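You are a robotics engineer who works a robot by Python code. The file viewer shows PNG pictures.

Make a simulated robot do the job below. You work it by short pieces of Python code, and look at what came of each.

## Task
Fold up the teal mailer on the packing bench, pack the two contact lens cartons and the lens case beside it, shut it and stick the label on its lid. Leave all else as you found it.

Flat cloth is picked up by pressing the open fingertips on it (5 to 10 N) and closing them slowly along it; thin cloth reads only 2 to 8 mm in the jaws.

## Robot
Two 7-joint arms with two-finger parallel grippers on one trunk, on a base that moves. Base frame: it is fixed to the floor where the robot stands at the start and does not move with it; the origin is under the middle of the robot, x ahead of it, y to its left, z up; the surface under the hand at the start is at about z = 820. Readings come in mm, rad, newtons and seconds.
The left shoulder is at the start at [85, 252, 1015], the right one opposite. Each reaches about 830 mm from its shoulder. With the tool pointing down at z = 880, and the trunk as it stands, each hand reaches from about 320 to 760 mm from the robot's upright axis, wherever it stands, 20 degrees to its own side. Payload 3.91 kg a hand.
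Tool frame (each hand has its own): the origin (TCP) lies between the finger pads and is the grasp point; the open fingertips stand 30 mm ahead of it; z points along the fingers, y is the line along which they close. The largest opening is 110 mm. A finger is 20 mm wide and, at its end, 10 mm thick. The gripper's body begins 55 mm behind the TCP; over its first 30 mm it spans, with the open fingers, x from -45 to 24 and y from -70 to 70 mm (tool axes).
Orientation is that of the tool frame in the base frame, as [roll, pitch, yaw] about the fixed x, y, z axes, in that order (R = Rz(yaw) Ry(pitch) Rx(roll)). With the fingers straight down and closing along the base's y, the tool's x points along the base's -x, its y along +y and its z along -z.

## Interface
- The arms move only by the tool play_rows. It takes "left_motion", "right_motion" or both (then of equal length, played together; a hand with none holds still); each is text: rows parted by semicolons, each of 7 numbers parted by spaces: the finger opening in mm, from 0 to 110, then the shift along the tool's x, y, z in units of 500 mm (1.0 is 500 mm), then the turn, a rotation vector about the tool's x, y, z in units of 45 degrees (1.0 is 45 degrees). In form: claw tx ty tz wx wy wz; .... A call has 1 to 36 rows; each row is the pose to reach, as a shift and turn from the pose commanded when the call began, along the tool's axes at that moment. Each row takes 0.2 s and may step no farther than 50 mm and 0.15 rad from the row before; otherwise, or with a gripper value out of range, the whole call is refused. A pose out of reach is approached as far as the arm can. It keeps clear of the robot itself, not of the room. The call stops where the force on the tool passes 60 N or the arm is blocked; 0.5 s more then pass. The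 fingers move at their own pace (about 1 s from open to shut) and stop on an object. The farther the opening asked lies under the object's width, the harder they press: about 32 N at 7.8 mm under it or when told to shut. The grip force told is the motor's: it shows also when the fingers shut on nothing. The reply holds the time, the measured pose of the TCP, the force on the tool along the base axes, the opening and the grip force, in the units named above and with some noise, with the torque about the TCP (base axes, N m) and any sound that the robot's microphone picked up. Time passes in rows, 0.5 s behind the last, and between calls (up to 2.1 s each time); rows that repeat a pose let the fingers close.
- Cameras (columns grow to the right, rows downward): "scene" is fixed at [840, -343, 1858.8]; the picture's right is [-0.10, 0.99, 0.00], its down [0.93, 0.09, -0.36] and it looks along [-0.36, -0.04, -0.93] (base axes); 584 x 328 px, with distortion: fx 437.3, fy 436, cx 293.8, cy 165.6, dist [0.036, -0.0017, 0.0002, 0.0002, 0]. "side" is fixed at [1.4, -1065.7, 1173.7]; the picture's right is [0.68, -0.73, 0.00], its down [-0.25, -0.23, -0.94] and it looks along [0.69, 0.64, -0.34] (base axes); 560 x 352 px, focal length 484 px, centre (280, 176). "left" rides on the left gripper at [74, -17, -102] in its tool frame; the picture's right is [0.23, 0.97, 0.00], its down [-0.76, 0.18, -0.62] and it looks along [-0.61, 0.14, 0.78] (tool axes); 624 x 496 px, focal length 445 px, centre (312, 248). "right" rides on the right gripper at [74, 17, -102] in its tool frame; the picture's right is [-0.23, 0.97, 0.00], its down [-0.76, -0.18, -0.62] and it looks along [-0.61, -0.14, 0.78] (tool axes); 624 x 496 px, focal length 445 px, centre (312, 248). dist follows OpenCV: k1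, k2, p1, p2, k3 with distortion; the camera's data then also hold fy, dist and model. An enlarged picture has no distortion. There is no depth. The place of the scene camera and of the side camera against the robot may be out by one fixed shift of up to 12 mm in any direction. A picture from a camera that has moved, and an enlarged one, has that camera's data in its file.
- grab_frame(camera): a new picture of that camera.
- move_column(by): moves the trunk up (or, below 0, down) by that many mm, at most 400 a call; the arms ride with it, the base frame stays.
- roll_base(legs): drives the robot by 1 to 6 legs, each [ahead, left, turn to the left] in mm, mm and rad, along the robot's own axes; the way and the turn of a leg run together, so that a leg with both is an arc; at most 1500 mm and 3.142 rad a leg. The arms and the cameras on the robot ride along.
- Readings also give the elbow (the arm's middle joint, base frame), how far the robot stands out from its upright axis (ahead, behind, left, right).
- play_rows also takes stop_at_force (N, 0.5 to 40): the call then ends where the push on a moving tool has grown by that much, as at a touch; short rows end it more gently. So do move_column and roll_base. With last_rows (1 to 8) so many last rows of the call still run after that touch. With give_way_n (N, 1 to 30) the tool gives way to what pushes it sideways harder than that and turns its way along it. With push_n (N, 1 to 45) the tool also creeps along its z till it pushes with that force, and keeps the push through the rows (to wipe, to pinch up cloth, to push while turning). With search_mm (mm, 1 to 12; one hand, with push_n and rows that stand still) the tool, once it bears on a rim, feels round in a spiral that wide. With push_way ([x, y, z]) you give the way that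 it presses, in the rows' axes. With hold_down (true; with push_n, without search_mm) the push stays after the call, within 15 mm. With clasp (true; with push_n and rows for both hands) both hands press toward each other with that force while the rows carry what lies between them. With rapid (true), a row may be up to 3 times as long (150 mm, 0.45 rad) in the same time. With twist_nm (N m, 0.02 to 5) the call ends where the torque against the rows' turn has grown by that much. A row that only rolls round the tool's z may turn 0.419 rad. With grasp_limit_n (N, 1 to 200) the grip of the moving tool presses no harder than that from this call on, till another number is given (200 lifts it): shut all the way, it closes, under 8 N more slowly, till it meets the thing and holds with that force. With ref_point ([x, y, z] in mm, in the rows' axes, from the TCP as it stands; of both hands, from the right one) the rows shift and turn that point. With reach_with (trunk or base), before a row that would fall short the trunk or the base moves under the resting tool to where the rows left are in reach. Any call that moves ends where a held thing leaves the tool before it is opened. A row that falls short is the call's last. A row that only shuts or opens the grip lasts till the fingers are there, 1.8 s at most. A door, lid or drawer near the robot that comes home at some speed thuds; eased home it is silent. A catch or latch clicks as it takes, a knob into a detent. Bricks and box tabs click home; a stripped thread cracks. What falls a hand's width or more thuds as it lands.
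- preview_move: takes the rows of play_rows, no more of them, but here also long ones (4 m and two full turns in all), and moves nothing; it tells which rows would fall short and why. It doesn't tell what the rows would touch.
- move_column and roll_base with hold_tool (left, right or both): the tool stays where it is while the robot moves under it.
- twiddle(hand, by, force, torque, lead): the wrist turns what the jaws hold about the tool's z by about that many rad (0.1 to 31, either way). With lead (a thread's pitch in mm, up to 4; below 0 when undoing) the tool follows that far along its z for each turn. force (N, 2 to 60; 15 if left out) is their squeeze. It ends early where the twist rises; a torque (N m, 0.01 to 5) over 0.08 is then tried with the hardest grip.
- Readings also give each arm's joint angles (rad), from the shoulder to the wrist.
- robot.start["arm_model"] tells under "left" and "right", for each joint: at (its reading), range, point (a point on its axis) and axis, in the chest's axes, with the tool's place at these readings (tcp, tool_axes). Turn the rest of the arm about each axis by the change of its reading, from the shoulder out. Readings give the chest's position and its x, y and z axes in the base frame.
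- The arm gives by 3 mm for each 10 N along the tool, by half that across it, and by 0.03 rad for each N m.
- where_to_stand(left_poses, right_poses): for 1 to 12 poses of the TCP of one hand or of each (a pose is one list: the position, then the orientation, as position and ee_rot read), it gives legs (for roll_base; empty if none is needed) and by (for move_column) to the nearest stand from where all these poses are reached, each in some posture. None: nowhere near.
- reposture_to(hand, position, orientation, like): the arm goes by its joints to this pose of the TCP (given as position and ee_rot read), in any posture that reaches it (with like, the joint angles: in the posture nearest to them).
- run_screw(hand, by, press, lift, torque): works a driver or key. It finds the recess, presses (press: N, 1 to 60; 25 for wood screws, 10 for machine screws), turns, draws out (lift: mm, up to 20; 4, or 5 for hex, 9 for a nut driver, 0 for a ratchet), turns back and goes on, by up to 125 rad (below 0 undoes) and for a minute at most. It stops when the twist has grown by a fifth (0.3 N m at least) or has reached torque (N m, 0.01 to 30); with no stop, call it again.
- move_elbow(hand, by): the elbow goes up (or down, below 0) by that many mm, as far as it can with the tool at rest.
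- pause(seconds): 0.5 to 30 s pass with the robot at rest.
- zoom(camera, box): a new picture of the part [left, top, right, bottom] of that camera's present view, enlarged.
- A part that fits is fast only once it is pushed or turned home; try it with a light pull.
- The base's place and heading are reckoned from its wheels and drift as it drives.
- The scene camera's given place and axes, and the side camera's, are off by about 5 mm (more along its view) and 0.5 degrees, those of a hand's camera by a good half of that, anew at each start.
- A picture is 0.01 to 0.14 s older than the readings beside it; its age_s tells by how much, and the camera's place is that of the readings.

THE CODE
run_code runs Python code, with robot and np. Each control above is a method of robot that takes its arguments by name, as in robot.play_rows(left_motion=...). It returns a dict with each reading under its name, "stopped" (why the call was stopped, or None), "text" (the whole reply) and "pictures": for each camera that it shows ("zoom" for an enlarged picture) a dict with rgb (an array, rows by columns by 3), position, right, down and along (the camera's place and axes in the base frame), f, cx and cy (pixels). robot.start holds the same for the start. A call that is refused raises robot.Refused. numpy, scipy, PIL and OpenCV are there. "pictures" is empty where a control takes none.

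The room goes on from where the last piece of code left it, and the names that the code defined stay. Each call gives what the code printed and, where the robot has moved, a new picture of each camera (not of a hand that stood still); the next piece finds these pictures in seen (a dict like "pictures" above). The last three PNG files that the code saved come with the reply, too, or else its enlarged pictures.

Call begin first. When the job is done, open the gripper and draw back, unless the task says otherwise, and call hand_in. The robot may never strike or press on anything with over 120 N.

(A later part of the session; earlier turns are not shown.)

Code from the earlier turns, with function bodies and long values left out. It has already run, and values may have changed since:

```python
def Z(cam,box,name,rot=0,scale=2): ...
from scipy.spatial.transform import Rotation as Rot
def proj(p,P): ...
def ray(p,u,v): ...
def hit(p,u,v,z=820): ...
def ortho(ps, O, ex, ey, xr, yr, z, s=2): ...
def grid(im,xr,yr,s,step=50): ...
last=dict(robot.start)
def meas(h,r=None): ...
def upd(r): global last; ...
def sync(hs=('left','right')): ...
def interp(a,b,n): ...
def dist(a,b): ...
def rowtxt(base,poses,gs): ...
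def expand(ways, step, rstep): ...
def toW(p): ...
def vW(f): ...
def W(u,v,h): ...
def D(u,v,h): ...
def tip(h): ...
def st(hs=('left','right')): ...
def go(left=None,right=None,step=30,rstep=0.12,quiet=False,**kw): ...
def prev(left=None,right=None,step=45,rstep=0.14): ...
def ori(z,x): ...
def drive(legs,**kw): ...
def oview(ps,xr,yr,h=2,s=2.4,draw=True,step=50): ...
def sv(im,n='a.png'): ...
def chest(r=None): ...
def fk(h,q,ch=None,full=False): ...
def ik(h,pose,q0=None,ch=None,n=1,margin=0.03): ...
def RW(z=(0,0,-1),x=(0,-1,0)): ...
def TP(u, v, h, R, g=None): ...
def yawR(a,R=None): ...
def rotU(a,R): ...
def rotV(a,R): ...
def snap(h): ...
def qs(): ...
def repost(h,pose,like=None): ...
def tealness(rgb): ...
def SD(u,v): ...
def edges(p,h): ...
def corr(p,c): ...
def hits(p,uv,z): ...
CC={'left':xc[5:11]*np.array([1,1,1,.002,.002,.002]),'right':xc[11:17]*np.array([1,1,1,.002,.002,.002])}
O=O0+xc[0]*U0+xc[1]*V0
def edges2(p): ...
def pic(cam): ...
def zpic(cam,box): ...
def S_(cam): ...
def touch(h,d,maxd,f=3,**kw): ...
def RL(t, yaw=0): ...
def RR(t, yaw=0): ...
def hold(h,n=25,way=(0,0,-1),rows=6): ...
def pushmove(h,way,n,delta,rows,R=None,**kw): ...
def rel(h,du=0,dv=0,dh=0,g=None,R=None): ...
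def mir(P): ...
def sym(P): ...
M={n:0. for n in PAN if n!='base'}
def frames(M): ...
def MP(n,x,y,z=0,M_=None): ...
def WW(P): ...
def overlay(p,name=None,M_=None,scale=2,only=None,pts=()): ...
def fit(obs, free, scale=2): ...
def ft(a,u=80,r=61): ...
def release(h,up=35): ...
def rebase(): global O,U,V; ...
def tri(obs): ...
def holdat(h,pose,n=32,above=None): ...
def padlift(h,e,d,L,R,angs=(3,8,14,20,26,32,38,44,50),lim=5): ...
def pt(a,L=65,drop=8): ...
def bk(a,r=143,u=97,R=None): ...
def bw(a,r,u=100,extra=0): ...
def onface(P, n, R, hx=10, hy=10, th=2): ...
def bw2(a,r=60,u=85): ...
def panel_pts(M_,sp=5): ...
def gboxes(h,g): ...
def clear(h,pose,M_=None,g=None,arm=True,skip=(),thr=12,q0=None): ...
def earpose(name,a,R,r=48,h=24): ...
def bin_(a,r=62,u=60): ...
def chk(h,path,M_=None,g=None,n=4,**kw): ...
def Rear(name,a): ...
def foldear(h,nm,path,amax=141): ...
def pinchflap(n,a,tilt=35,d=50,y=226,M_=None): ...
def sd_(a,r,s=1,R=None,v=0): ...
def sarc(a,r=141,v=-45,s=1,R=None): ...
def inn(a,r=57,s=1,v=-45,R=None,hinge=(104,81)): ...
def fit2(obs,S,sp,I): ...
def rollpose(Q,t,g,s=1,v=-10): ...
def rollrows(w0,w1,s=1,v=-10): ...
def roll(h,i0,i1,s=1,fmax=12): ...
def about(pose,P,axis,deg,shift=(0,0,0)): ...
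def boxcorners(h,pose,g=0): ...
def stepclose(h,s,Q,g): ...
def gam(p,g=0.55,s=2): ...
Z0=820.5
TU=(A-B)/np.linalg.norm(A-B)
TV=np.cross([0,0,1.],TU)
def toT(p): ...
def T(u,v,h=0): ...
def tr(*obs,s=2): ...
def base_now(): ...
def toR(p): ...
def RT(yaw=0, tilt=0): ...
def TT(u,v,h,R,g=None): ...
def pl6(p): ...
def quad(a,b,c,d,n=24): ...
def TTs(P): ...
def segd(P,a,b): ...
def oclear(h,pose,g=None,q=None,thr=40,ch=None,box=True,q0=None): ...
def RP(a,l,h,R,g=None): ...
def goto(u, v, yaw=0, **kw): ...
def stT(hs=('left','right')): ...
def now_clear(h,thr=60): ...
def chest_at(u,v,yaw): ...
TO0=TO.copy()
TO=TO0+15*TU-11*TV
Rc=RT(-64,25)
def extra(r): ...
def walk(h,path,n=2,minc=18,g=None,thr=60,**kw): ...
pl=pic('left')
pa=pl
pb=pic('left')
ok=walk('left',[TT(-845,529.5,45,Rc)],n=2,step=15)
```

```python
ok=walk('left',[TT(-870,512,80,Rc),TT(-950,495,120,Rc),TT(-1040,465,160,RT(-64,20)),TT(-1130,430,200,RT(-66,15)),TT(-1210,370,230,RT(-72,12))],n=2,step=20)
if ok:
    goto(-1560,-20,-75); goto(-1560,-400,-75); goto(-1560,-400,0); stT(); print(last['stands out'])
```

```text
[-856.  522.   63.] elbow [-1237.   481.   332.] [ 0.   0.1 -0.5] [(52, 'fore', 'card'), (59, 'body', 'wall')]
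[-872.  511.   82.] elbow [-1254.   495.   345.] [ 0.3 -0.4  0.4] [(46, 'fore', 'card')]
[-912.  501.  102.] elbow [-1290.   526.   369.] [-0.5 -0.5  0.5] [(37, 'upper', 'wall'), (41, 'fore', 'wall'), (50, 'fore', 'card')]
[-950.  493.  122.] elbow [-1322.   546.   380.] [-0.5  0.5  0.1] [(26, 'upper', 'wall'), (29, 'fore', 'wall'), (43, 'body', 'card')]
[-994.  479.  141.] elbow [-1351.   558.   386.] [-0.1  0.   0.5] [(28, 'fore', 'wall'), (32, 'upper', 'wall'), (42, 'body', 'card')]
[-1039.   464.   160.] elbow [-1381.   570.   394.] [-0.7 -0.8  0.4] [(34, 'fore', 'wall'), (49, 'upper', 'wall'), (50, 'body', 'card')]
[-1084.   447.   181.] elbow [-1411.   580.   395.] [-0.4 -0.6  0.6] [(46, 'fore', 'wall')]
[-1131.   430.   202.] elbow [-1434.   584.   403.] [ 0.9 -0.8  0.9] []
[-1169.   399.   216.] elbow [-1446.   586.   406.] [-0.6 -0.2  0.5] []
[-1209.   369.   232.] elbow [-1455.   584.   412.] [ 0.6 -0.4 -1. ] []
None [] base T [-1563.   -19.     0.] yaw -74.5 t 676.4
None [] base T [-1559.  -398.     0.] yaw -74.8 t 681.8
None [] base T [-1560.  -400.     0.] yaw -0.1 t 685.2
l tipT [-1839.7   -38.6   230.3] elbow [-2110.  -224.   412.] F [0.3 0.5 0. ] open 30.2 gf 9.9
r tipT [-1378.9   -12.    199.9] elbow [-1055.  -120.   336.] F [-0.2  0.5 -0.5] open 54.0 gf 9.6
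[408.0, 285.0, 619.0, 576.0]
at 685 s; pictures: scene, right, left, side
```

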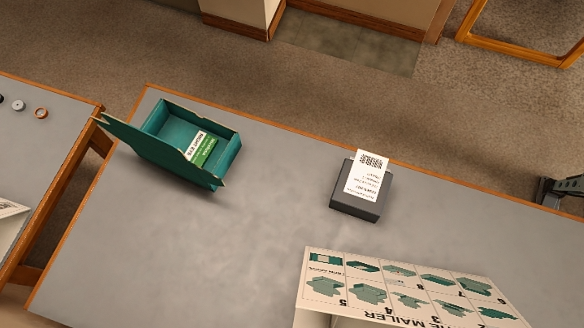

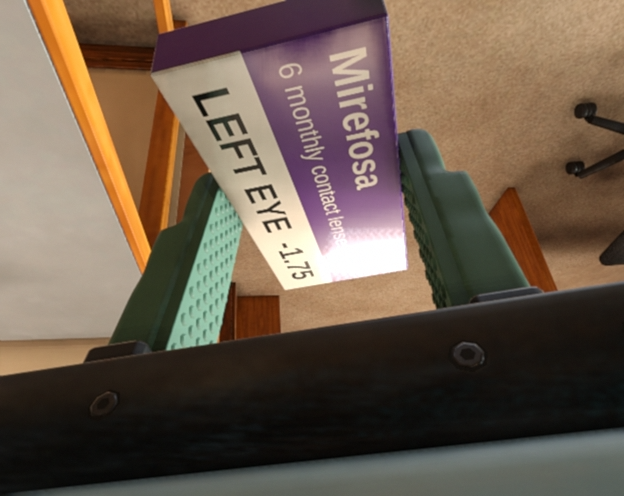

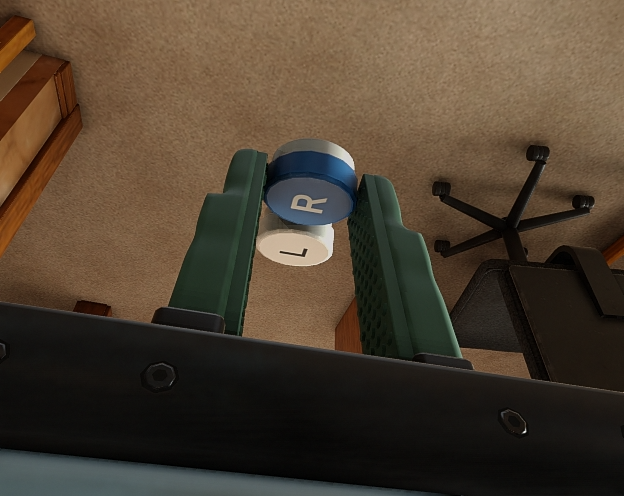

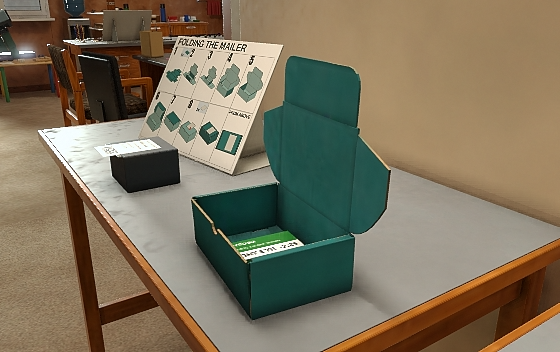

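```python
goto(-900,-410,0); goto(-245,-400,0); goto(-245,-365,-6); stT()
pl=pic('left'); pr=pic('right'); overlay(pl,'a.png'); overlay(pr,'b.png')
```

```text
None [] base T [-898. -407.    0.] yaw 0.5 t 693.1
None [] base T [-256. -401.    0.] yaw 0.5 t 699.8
None [] base T [-248. -366.    0.] yaw -6.0 t 702.9
l tipT [-487.2   24.9  230.5] elbow [-775. -124.  412.] F [0.5 0.2 1. ] open 30.2 gf 9.7
r tipT [-25.7   2.5 200.4] elbow [ 285. -144.  333.] F [-0.3  0.8  0.1] open 54.0 gf 9.9
at 703 s; pictures: scene, right, left, side, a.png, b.png
```

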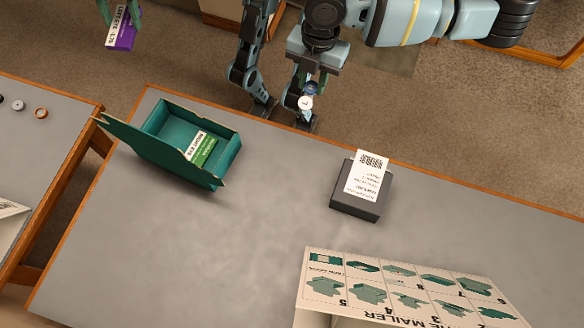

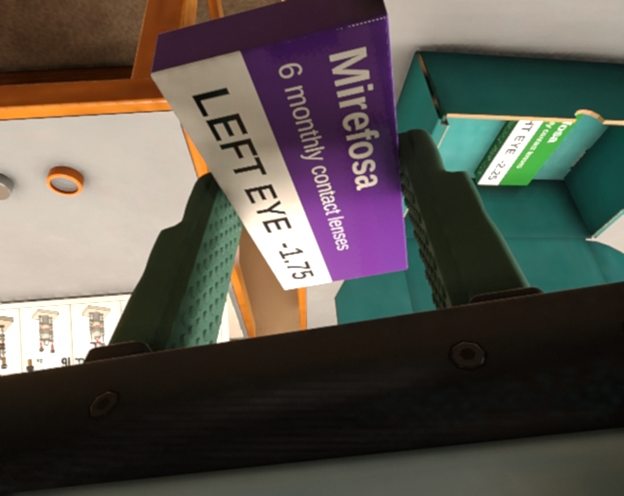

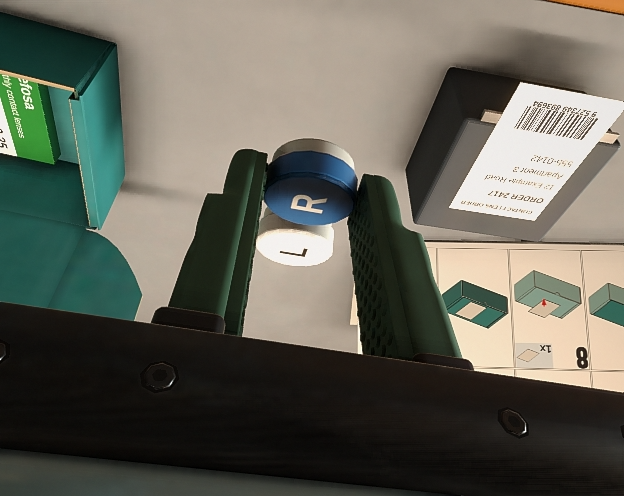

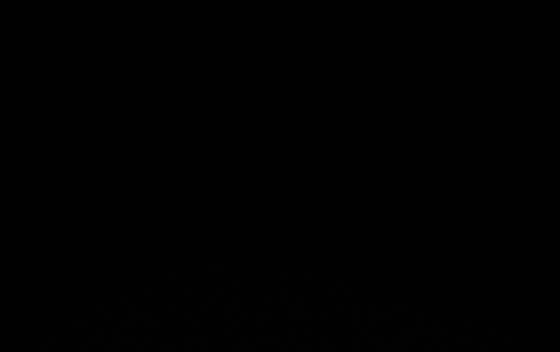

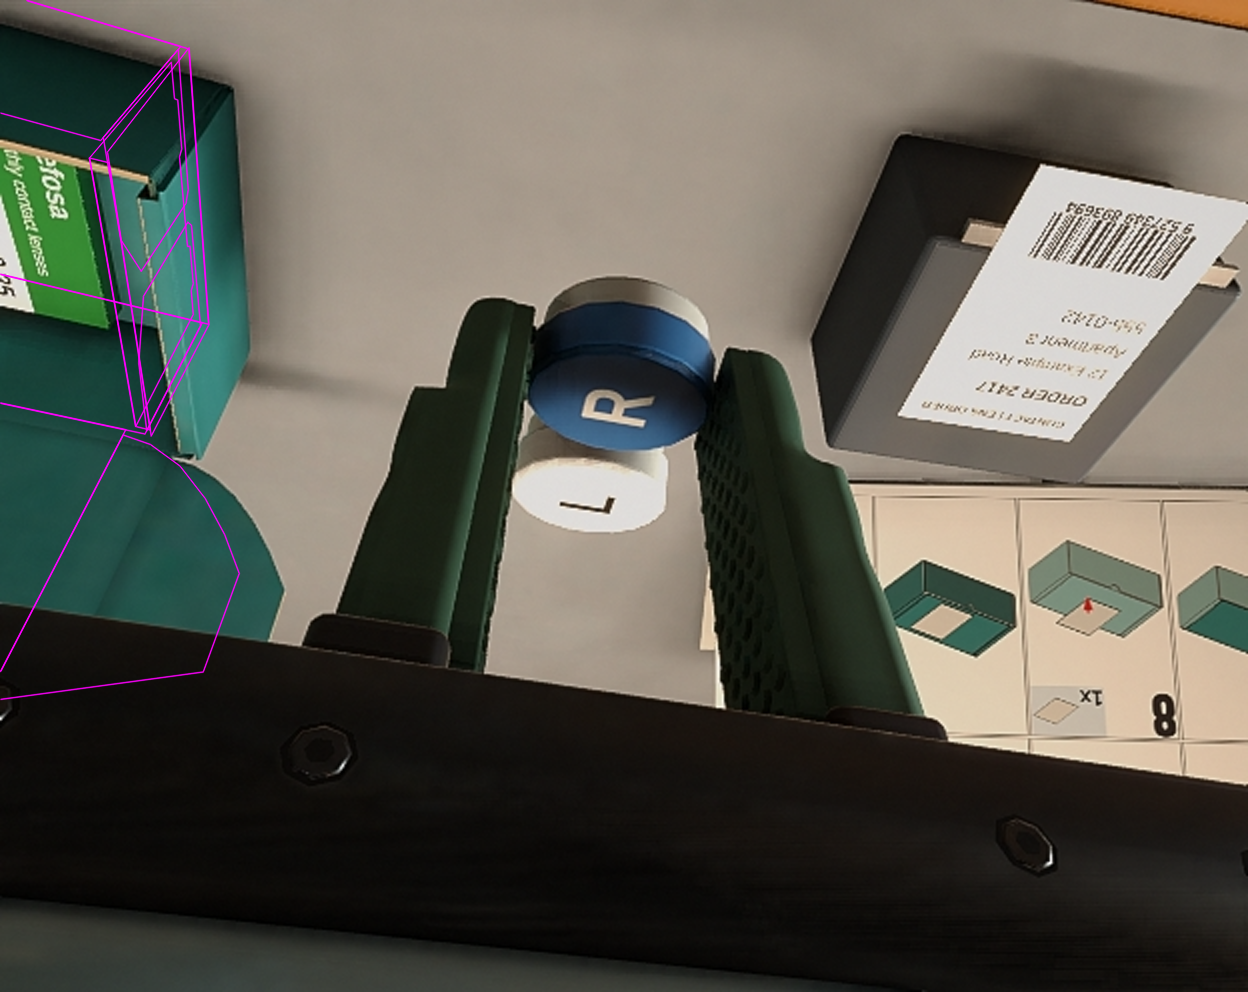

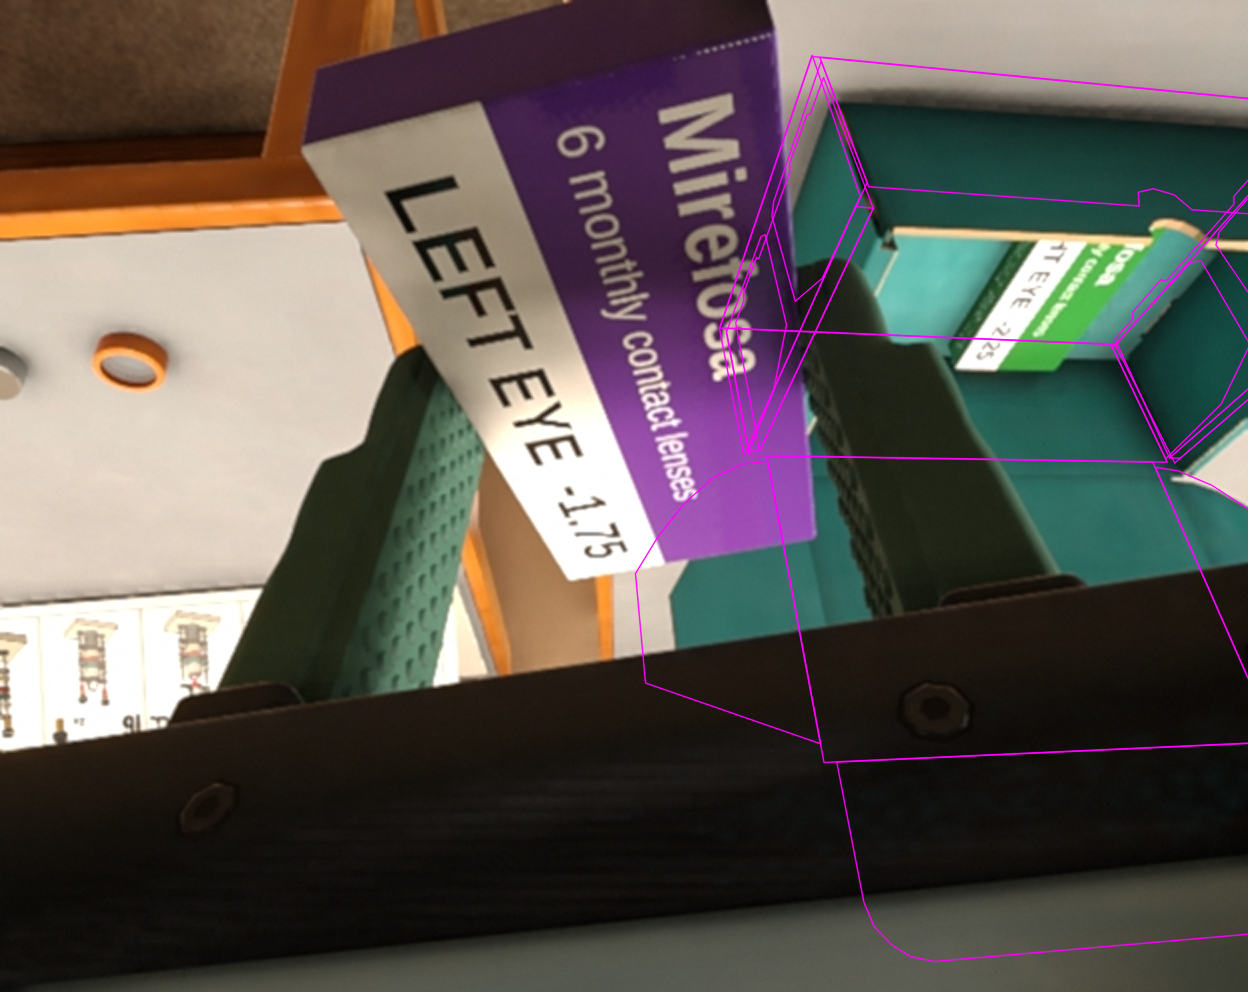

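```python
DR=[np.eye(3),np.zeros(3)]   # true frame -> odometry frame, for the fixed cameras
def fixd(p,cam):
    if cam in('left','right'): return p
    q=dict(p); q['position']=DR[0]@p['position']+DR[1]
    for a in('right','down','along'): q[a]=DR[0]@p[a]
    return q
def pic(cam): return fixd(corr(robot.grab_frame(camera=cam)['pictures'][cam],CC[cam]),cam)
def zpic(cam,box): return fixd(corr(robot.zoom(camera=cam,box=[float(b) for b in box])['pictures']['zoom'],CC[cam]),cam)
TU0,TV0=TU.copy(),TV.copy()
def redrift():
    # the box has not moved: put the fitted offset into the drift
    global TO,TU,TV
    O0=O.copy(); Rz=Rot.from_euler('z',np.radians(M['yaw'])).as_matrix(); rebase()
    t=O-Rz@O0; DR[1]=Rz@DR[1]+t; DR[0]=Rz@DR[0]
    TO=DR[0]@TO0+DR[1]; TU=DR[0]@TU0; TV=DR[0]@TV0
fit([(pl,'F',-106,-143.5,150,182),(pl,'Sl',-185.5,71,197,457),(pl,'dl',-164,206,283,590),(pr,'F',106,-143.5,893,233),(pr,'F',10,-143.5,1152,243),(pr,'F',-10,-143.5,1205,245),(pr,'base',-101,70.5,1132,360),(pr,'dr',164,206,671,593)],['u','v','yaw'])
redrift()
Rp=rotU(20,RW())
path=[TP(100,-80,170,Rp),TP(-25,-30,140,Rp)]
prev(right=path+[TP(-25,2,110,Rp),TP(-25,2,25,Rp)]); chk('right',path+[TP(-25,2,110,Rp),TP(-25,2,25,Rp)],g=68)
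go(right=path)
pr=pic('right'); overlay(pr,'a.png'); pc=zpic('scene',[80,60,310,230]); overlay(pc,'b.png')
```

```text
{'u': -17.2, 'v': 13.5, 'yaw': 1.9} res 8.9
11 rows: every row is in reach
r tip [-25.7 -31.2 138.1] F [ 0.  -1.3  0.1] open 54.0 gf 9.6 err 2.3 0.003
at 705 s; pictures: scene, right, side, a.png, b.png
```

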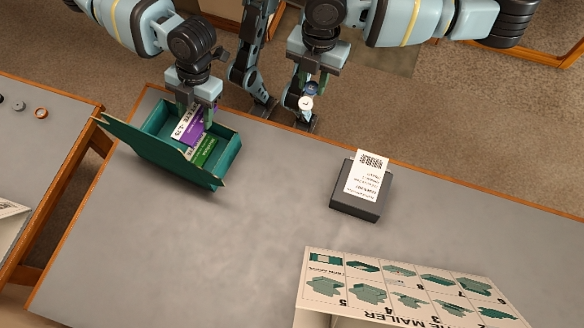

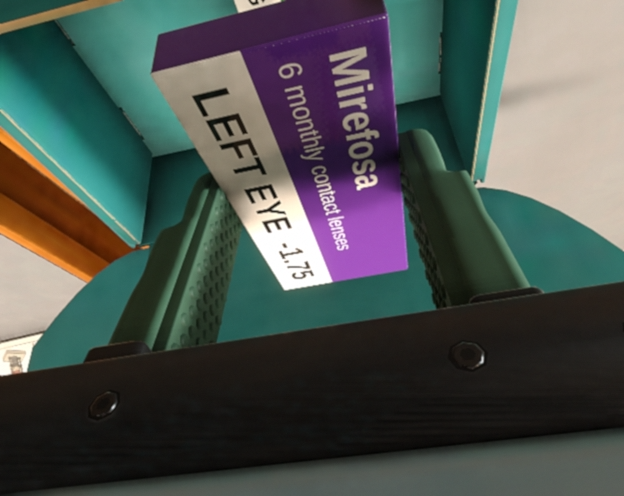

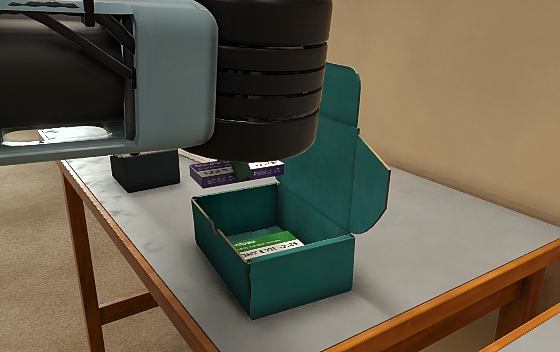

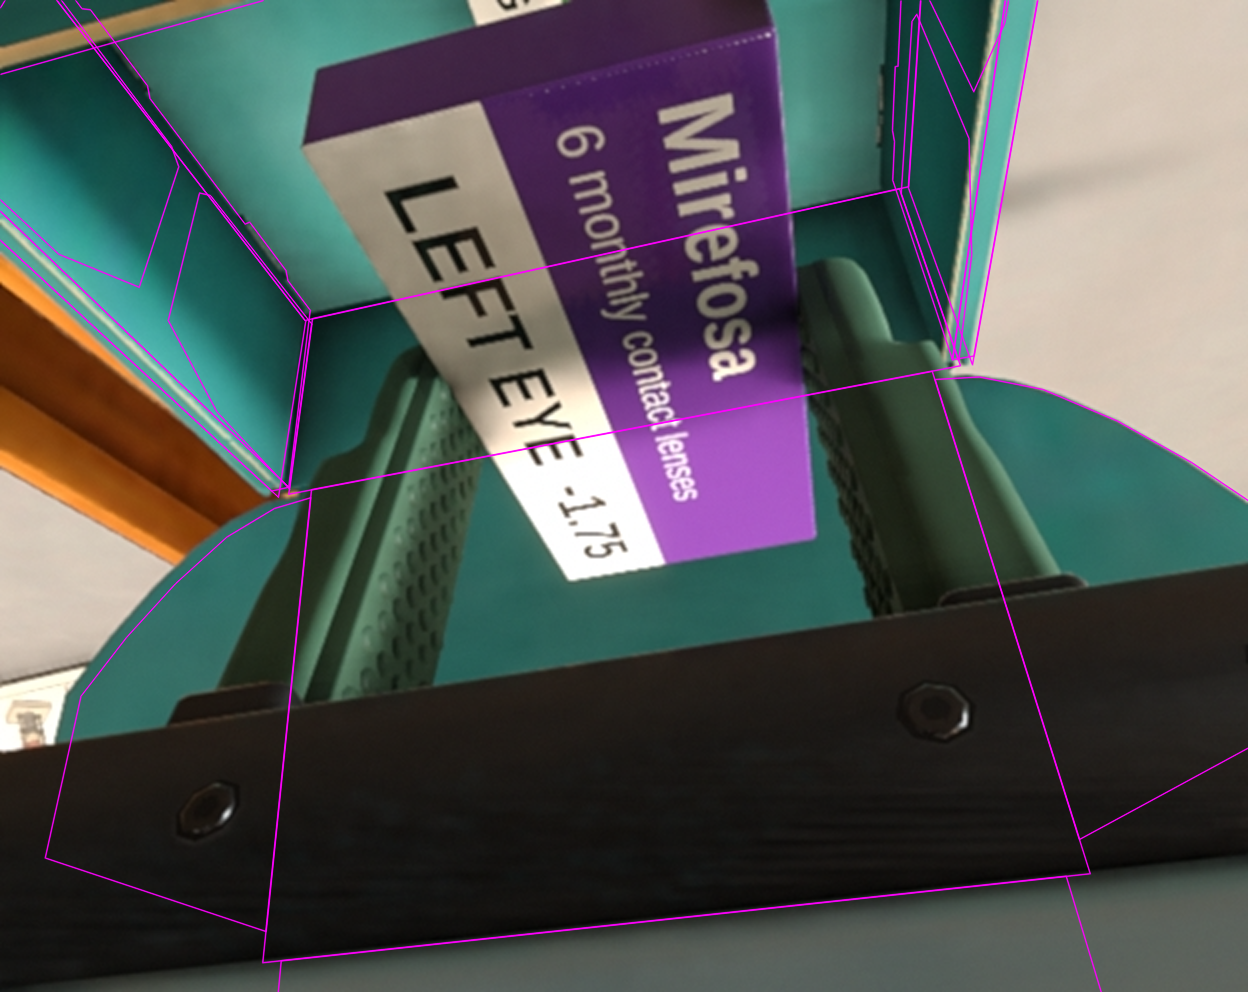

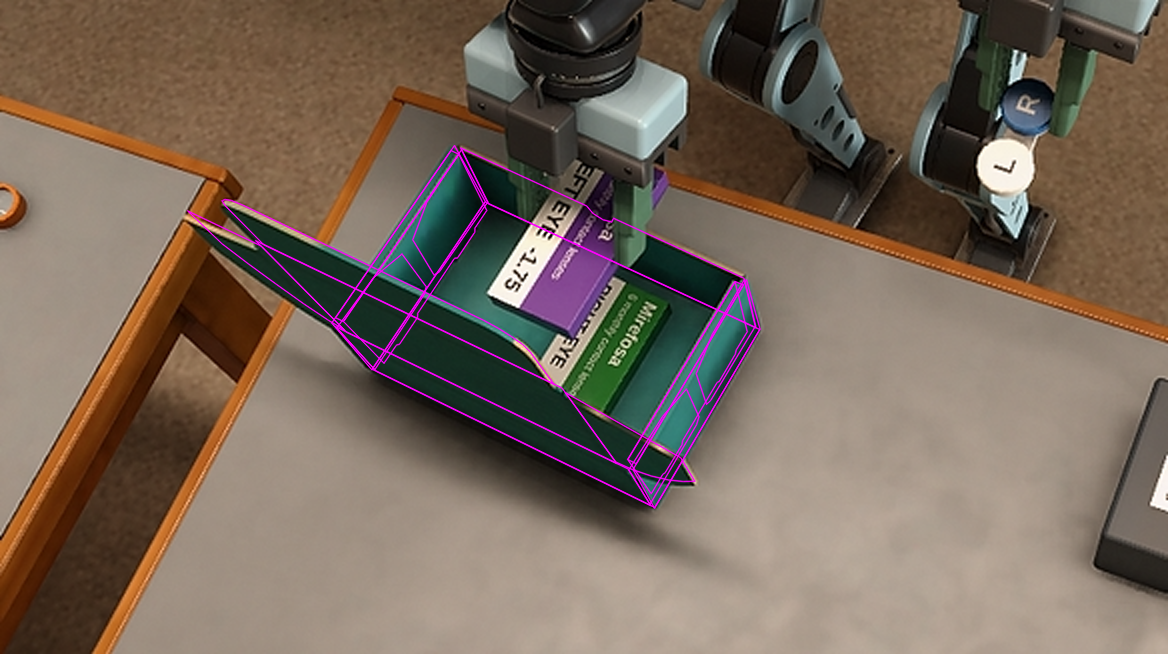

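```python
print('green corner',toW(hit(pc,660/2,299/2,Z0+17.5)).round(1),toW(hit(pc,596/2,405/2,Z0+17.5)).round(1))
go(right=[TP(-24,3,110,Rp)],step=15,quiet=True)
r=go(right=[TP(-24,3,38,Rp)],step=5,stop_at_force=4)
if not r['stopped']:
    r=go(right=[TP(-24,3,20,Rp)],step=2,stop_at_force=3)
    if tip('right')[2]<29:
        go(right=[rel('right',g=68)]*3,grasp_limit_n=200)
        go(right=[rel('right',dh=40),TP(-24,-20,150,Rp)],step=20)
        pr=pic('right'); sv(gam(pr,0.9,1.5),'a.png')
        go(right=[TP(200,-110,170,rotU(10,RW()))])
```

```text
green corner [-43.5 -54.3  17.5] [-44.3  29.8  17.5]
r tip [-26.1   2.8  37.1] F [-0.8 -0.2 -0.4] open 54.0 gf 9.4 err 2.2 0.001
  >> ["stopped in row 8 (right hand): the force on the tool changed by as much as was asked; the commanded pose now lies on the row's line, as far along as the tool got"]
STOPPED stopped in row 8 (right hand): the force on the tool changed by as much as was asked; the commanded pose now lies on the row's line, as far along as the tool got
r tip [-23.8   3.7  25.9] F [0.6 0.5 0.3] open 54.0 gf 9.0 err 0.0 0.000
r tip [-23.8   3.7  25.9] F [ 0.3 -0.2 -0.4] open 68.0 gf 0.0 err 0.0 0.000
r tip [-23.9 -21.9 149.2] F [-0.3  0.8 -0.4] open 68.0 gf 0.0 err 2.1 0.003
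r tip [ 199.8 -109.6  169.9] F [-0.2  0.5 -0.7] open 68.0 gf 0.0 err 0.3 0.010
at 718 s; pictures: scene, right, side, a.png
```

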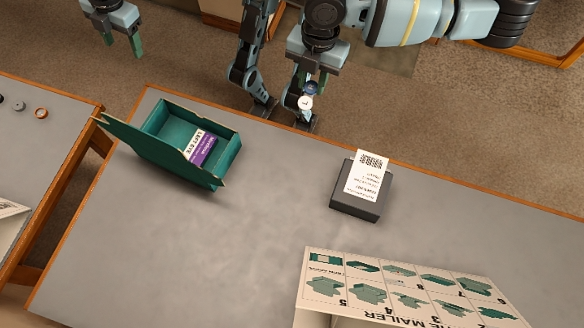

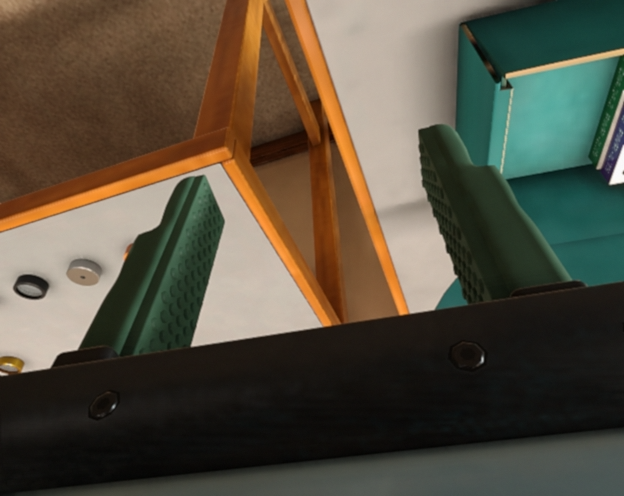

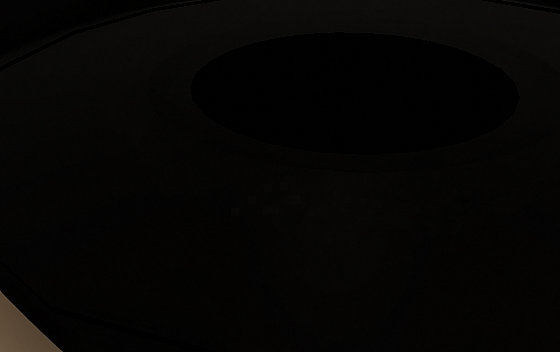

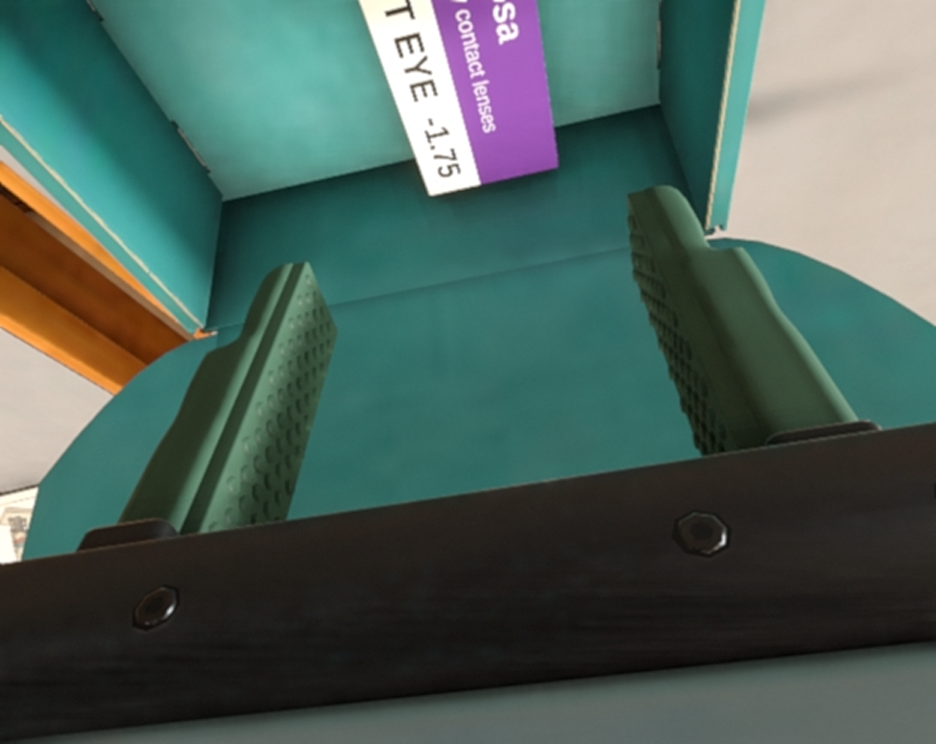

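```python
Rp=rotU(25,RW())
path=[TP(-150,-50,180,Rp),TP(44,-20,140,Rp),TP(44,8,110,Rp)]
prev(left=path+[TP(44,8,10,Rp)]); chk('left',path+[TP(44,8,12,Rp)],g=40)
r=go(left=path)
if not r['stopped']:
    r=go(left=[TP(44,8,24,Rp)],step=5,stop_at_force=4)
if not r['stopped']:
    r=go(left=[TP(44,8,6,Rp)],step=2,stop_at_force=2.5)
    if tip('left')[2]<14:
        go(left=[rel('left',g=40)]*3,grasp_limit_n=200)
        go(left=[rel('left',dh=40),TP(30,-35,150,rotU(10,RW()),70)],step=20)
pl=pic('left'); sv(gam(pl,0.9,1.5),'a.png')
```

```text
13 rows: every row is in reach
 seg 3 [(-1.1, 'body', 'spr'), (-0.7, 'body', 'Ir'), (1.5, 'body', 'Sr'), (4.8, 'body', 'eFr')]
l tip [ 43.    9.3 109.7] F [-0.2 -1.5 -0.3] open 30.2 gf 9.7 err 1.6 0.005
l tip [44.1  9.6 23.8] F [-0.4  0.2 -0.7] open 30.2 gf 9.5 err 1.7 0.003
  >> ["stopped in row 9 (left hand): the force on the tool changed by as much as was asked; the commanded pose now lies on the row's line, as far along as the tool got"]
STOPPED stopped in row 9 (left hand): the force on the tool changed by as much as was asked; the commanded pose now lies on the row's line, as far along as the tool got
l tip [42.5  8.3 10.4] F [ 0.3 -0.1  0.1] open 29.9 gf 9.5 err 0.0 0.000
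l tip [42.2  8.6 10.4] F [-0.4  0.7 -0.6] open 39.8 gf 0.0 err 0.4 0.000
l tip [ 30.8 -33.  147.5] F [-0.7 -0.1 -0.1] open 69.9 gf 0.0 err 3.3 0.004
at 731 s; pictures: scene, left, side, a.png
```

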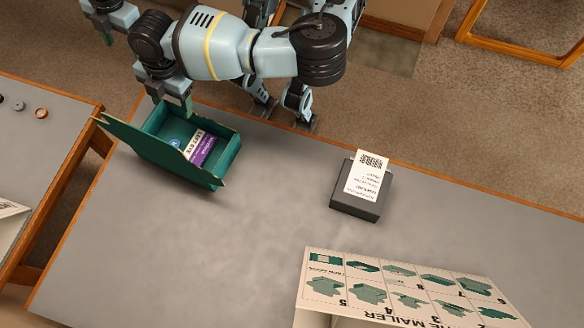

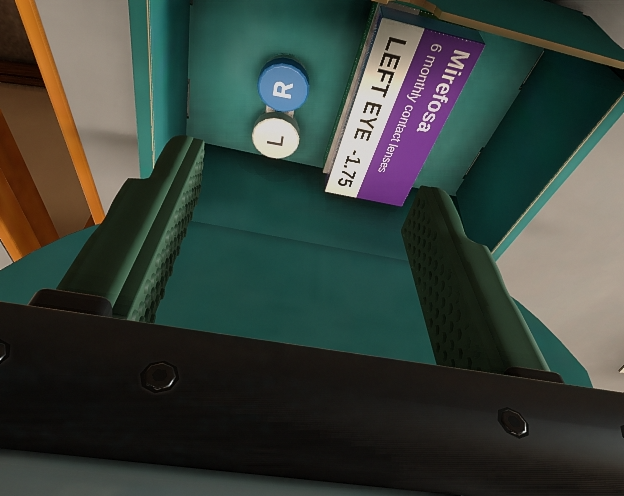

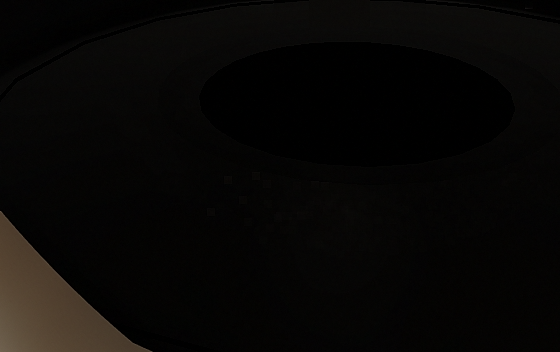

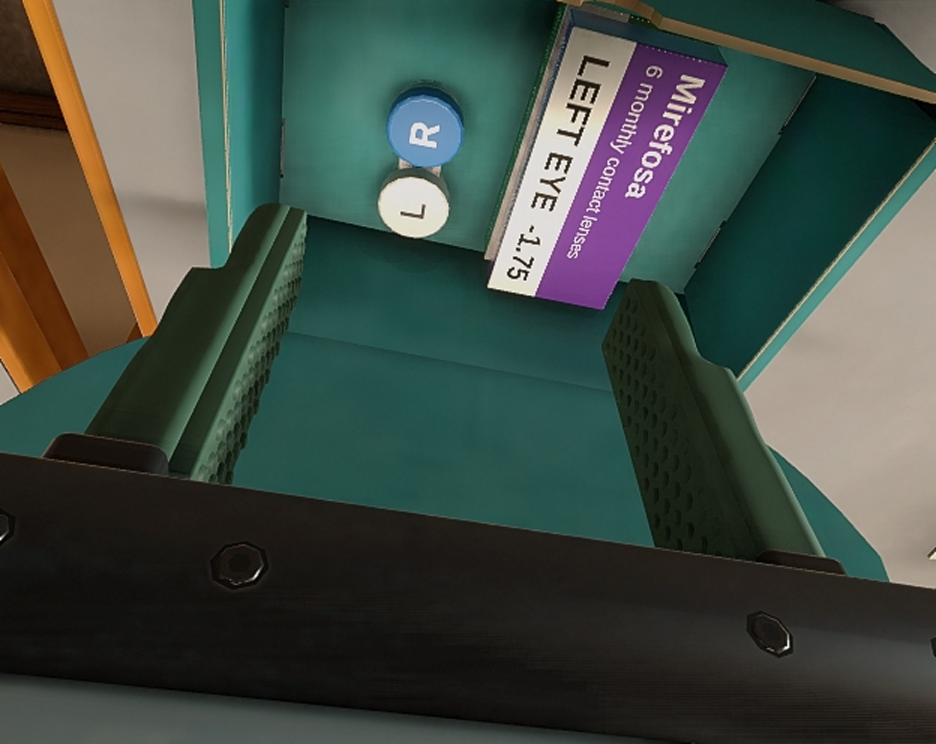

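```python
def tuckpose(a,l=36,ut=70,tilt=15,M_=None,g=None,s=1):
    m=dict(M_ or M); m['tuck']=a; R,t=frames(m)['tuck']
    P=MP('tuck',s*ut,282+l,-1,m); along=R@np.array([0,1.,0]); out=R@np.array([s,0,0.]); tl=np.radians(tilt)
    z=-out*np.cos(tl)-along*np.sin(tl); x=-out*np.sin(tl)+along*np.cos(tl)
    return TP(*P,RW(z,x),g)
Rh=rotU(10,RW())
pathL=[TP(-104.5,-35,130,Rh,34),TP(-104.5,-22,50,Rh)]
chk('left',pathL); 
for a in (0,25,50,75,100,105):
    m=dict(M); m['tuck']=a; p=tuckpose(a,g=3); s=ik('right',p[:2]); print(a,clear('right',p,m,skip=[('tip','tuck'),('fin','tuck')],thr=20),s[0][0].round(2) if s else None)
p0=tuckpose(0,g=30); pre=(p0[0]+D(50,0,10),p0[1],30)
mid=TP(200,-20,230,RR(40),30)
chk('right',[mid,pre]); prev(right=[mid,pre,p0]+[tuckpose(a) for a in (25,50,75,103)])
```

```text
seg 1 [(11.2, 'finA', 'Sl'), (11.2, 'tipA', 'Sl')]
0 [] [ 1.67  0.5  -1.    1.22 -0.86  1.13 -1.1 ]
25 [] [ 1.57  0.58 -0.94  1.44 -0.99  0.96 -1.4 ]
50 [] [ 1.45  0.62 -0.88  1.6  -1.07  0.8  -1.76]
75 [] [ 1.32  0.63 -0.82  1.67 -1.06  0.69 -2.25]
100 [(16.4, 'rear', 'dr'), (18.2, 'body', 'dr')] [ 1.21  0.59 -0.76  1.65 -0.95  0.67 -2.87]
105 [(12.3, 'body', 'dr'), (15.1, 'rear', 'dr')] [ 1.17  0.56 -0.71  1.63 -0.96  0.7  -2.97]
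36 rows: every row is in reach
at 731 s; pictures: scene, side
```

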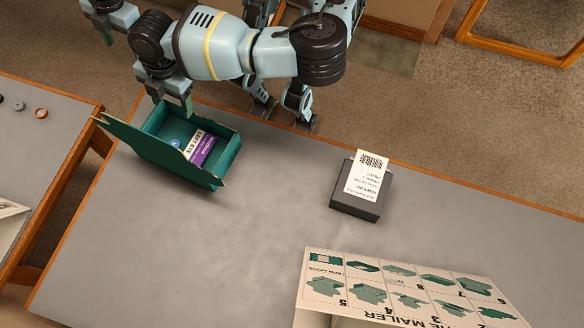

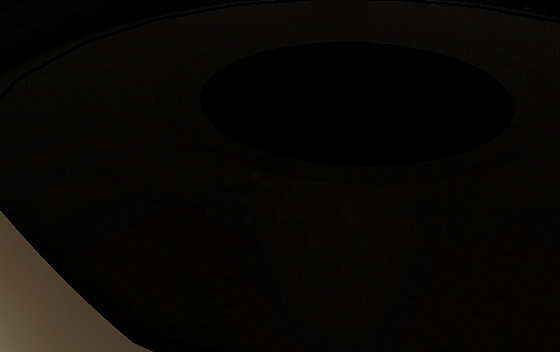

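```python
go(left=[TP(-40,-60,150,Rh,34)]+pathL[:1],right=[mid,pre])
pl=pic('left'); overlay(pl,'a.png')
pr=pic('right'); overlay(pr,'b.png')
```

```text
l tip [-104.6  -35.6  128.7] F [ 0.1 -0.4 -0.1] open 33.8 gf 0.0 err 1.3 0.006
r tip [117.3  78.2 259.5] F [-0.3 -1.3  0.1] open 30.1 gf 0.1 err 3.1 0.004
at 735 s; pictures: scene, right, left, side, a.png, b.png
```

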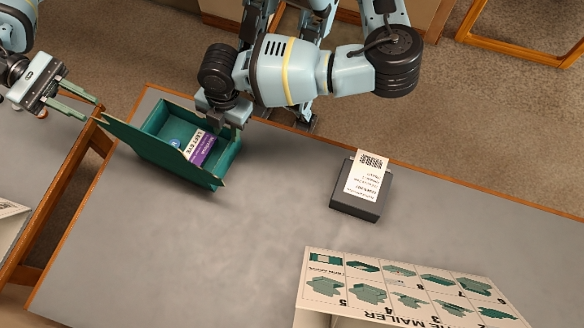

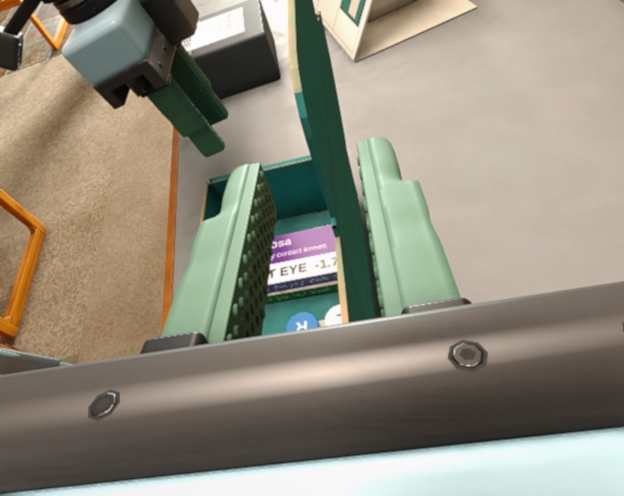

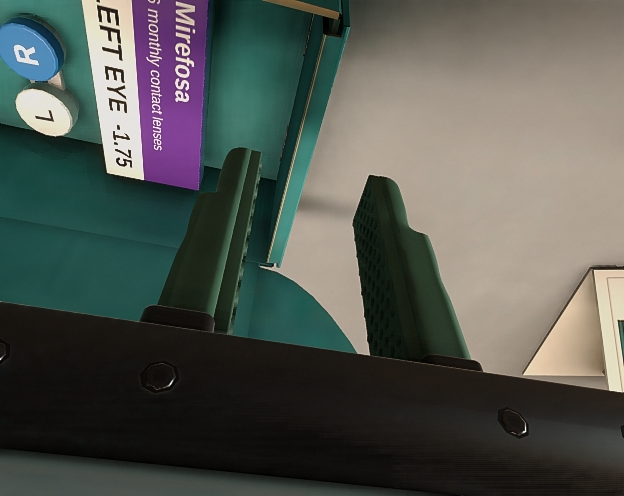

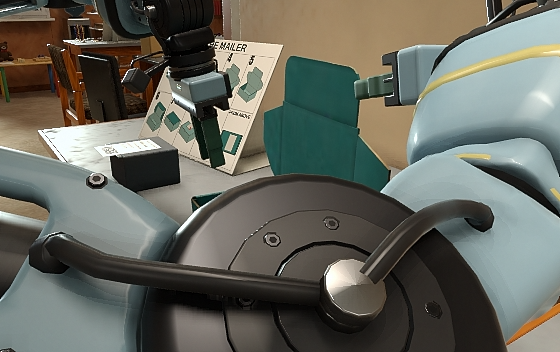

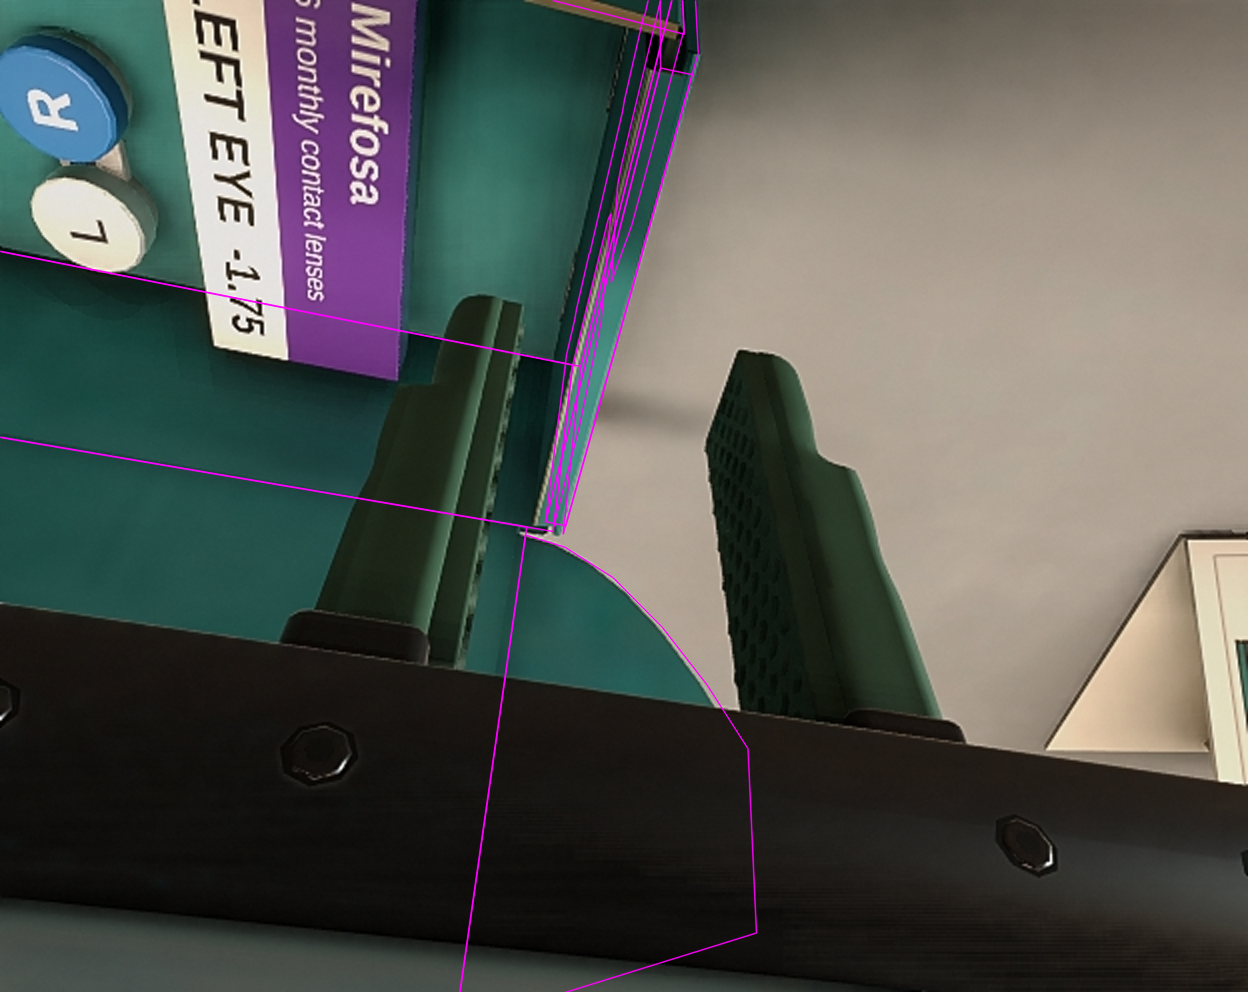

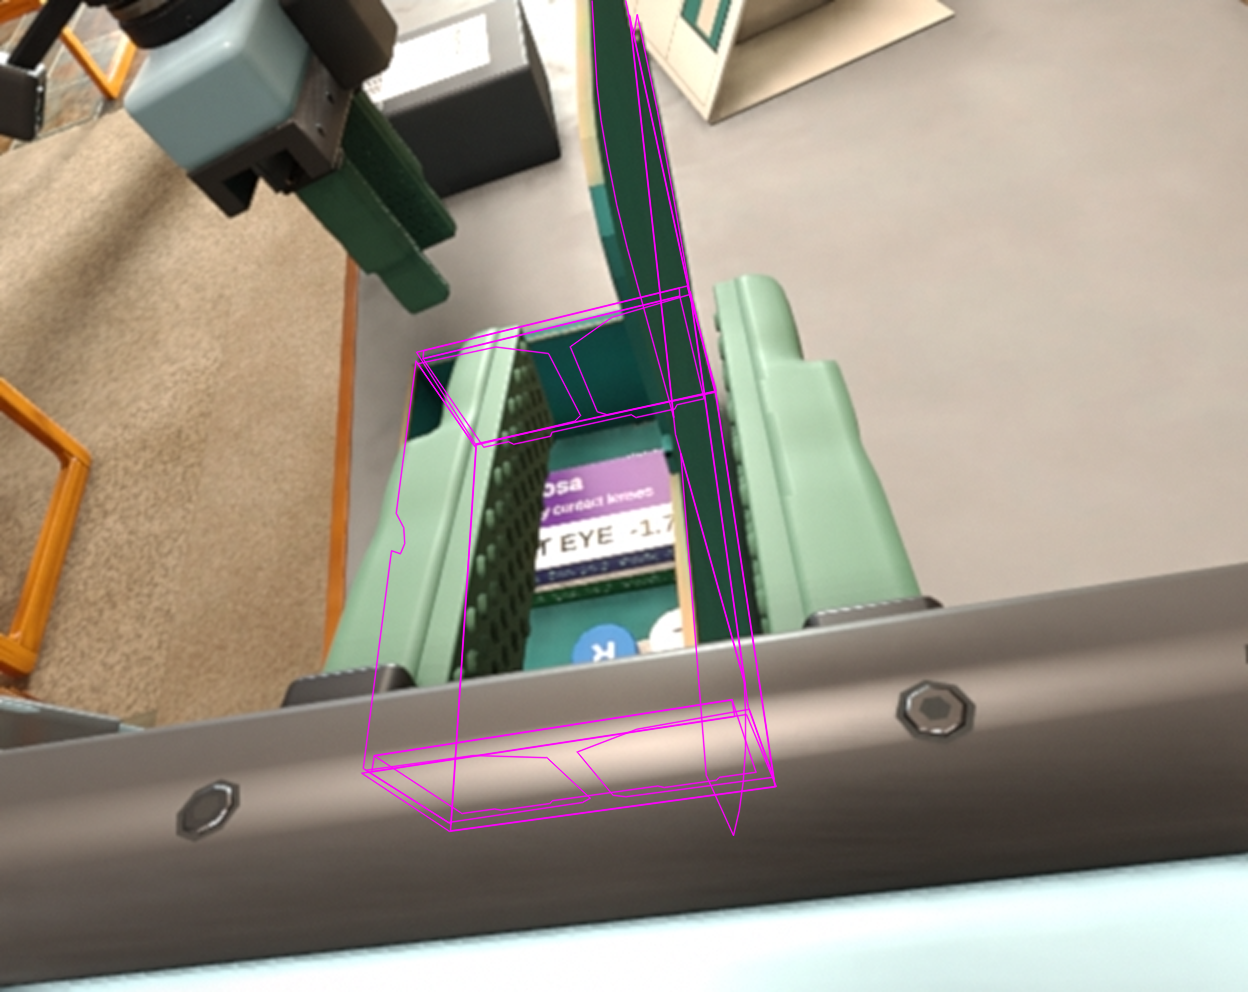

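```python
M['lid']=-0.8
go(left=[TP(-105,-22,50,Rh)],step=12,quiet=True)
go(left=[rel('left',g=0)]*4,grasp_limit_n=200)
p0=tuckpose(0,g=30)
go(right=[p0],step=10,quiet=True)
go(right=[p0[:2]+(3,)]*4,grasp_limit_n=200)
def tq(h): return vW(last[h+'_ft_torque']).round(2)
for a in (12,24,36,48):
    r=go(right=[tuckpose(a)],step=5,rstep=0.06,quiet=True); print(a,'R',vW(last['right_force']).round(1),tq('right'),last['right_opening'],last['right_finger_force'],'L',vW(last['left_force']).round(1))
    if r['stopped'] or np.linalg.norm(last['right_force'])>10: break
M['tuck']=a
pc=zpic('scene',[50,50,280,220]); overlay(pc,'a.png')
```

```text
l tip [-104.6  -21.6   49.8] F [-0.4  0.3  0.8] open 8.7 gf 32.2 err 0.7 0.006
r tip [ 67.1  76.3 248.8] F [-0.1 -0.1  0.6] open 3.6 gf 0.1 err 2.9 0.009
12 R [ 0.3 -0.1  0.2] [-0.16  0.05  0.08] 4.0 4.6 L [ 1.2 -0.1 -0.4]
24 R [-2.3 -0.5  1.7] [-0.23  0.07  0.17] 5.3 7.7 L [0.5 1.6 0.5]
36 R [-0.9 -2.   2.6] [-0.3   0.06  0.25] 5.9 9.6 L [-0.6  1.8 -0.5]
48 R [-2.3 -1.   3.9] [-0.17 -0.03  0.18] 5.2 8.1 L [0.7 1.  1.5]
at 746 s; pictures: scene, right, left, side, a.png
```

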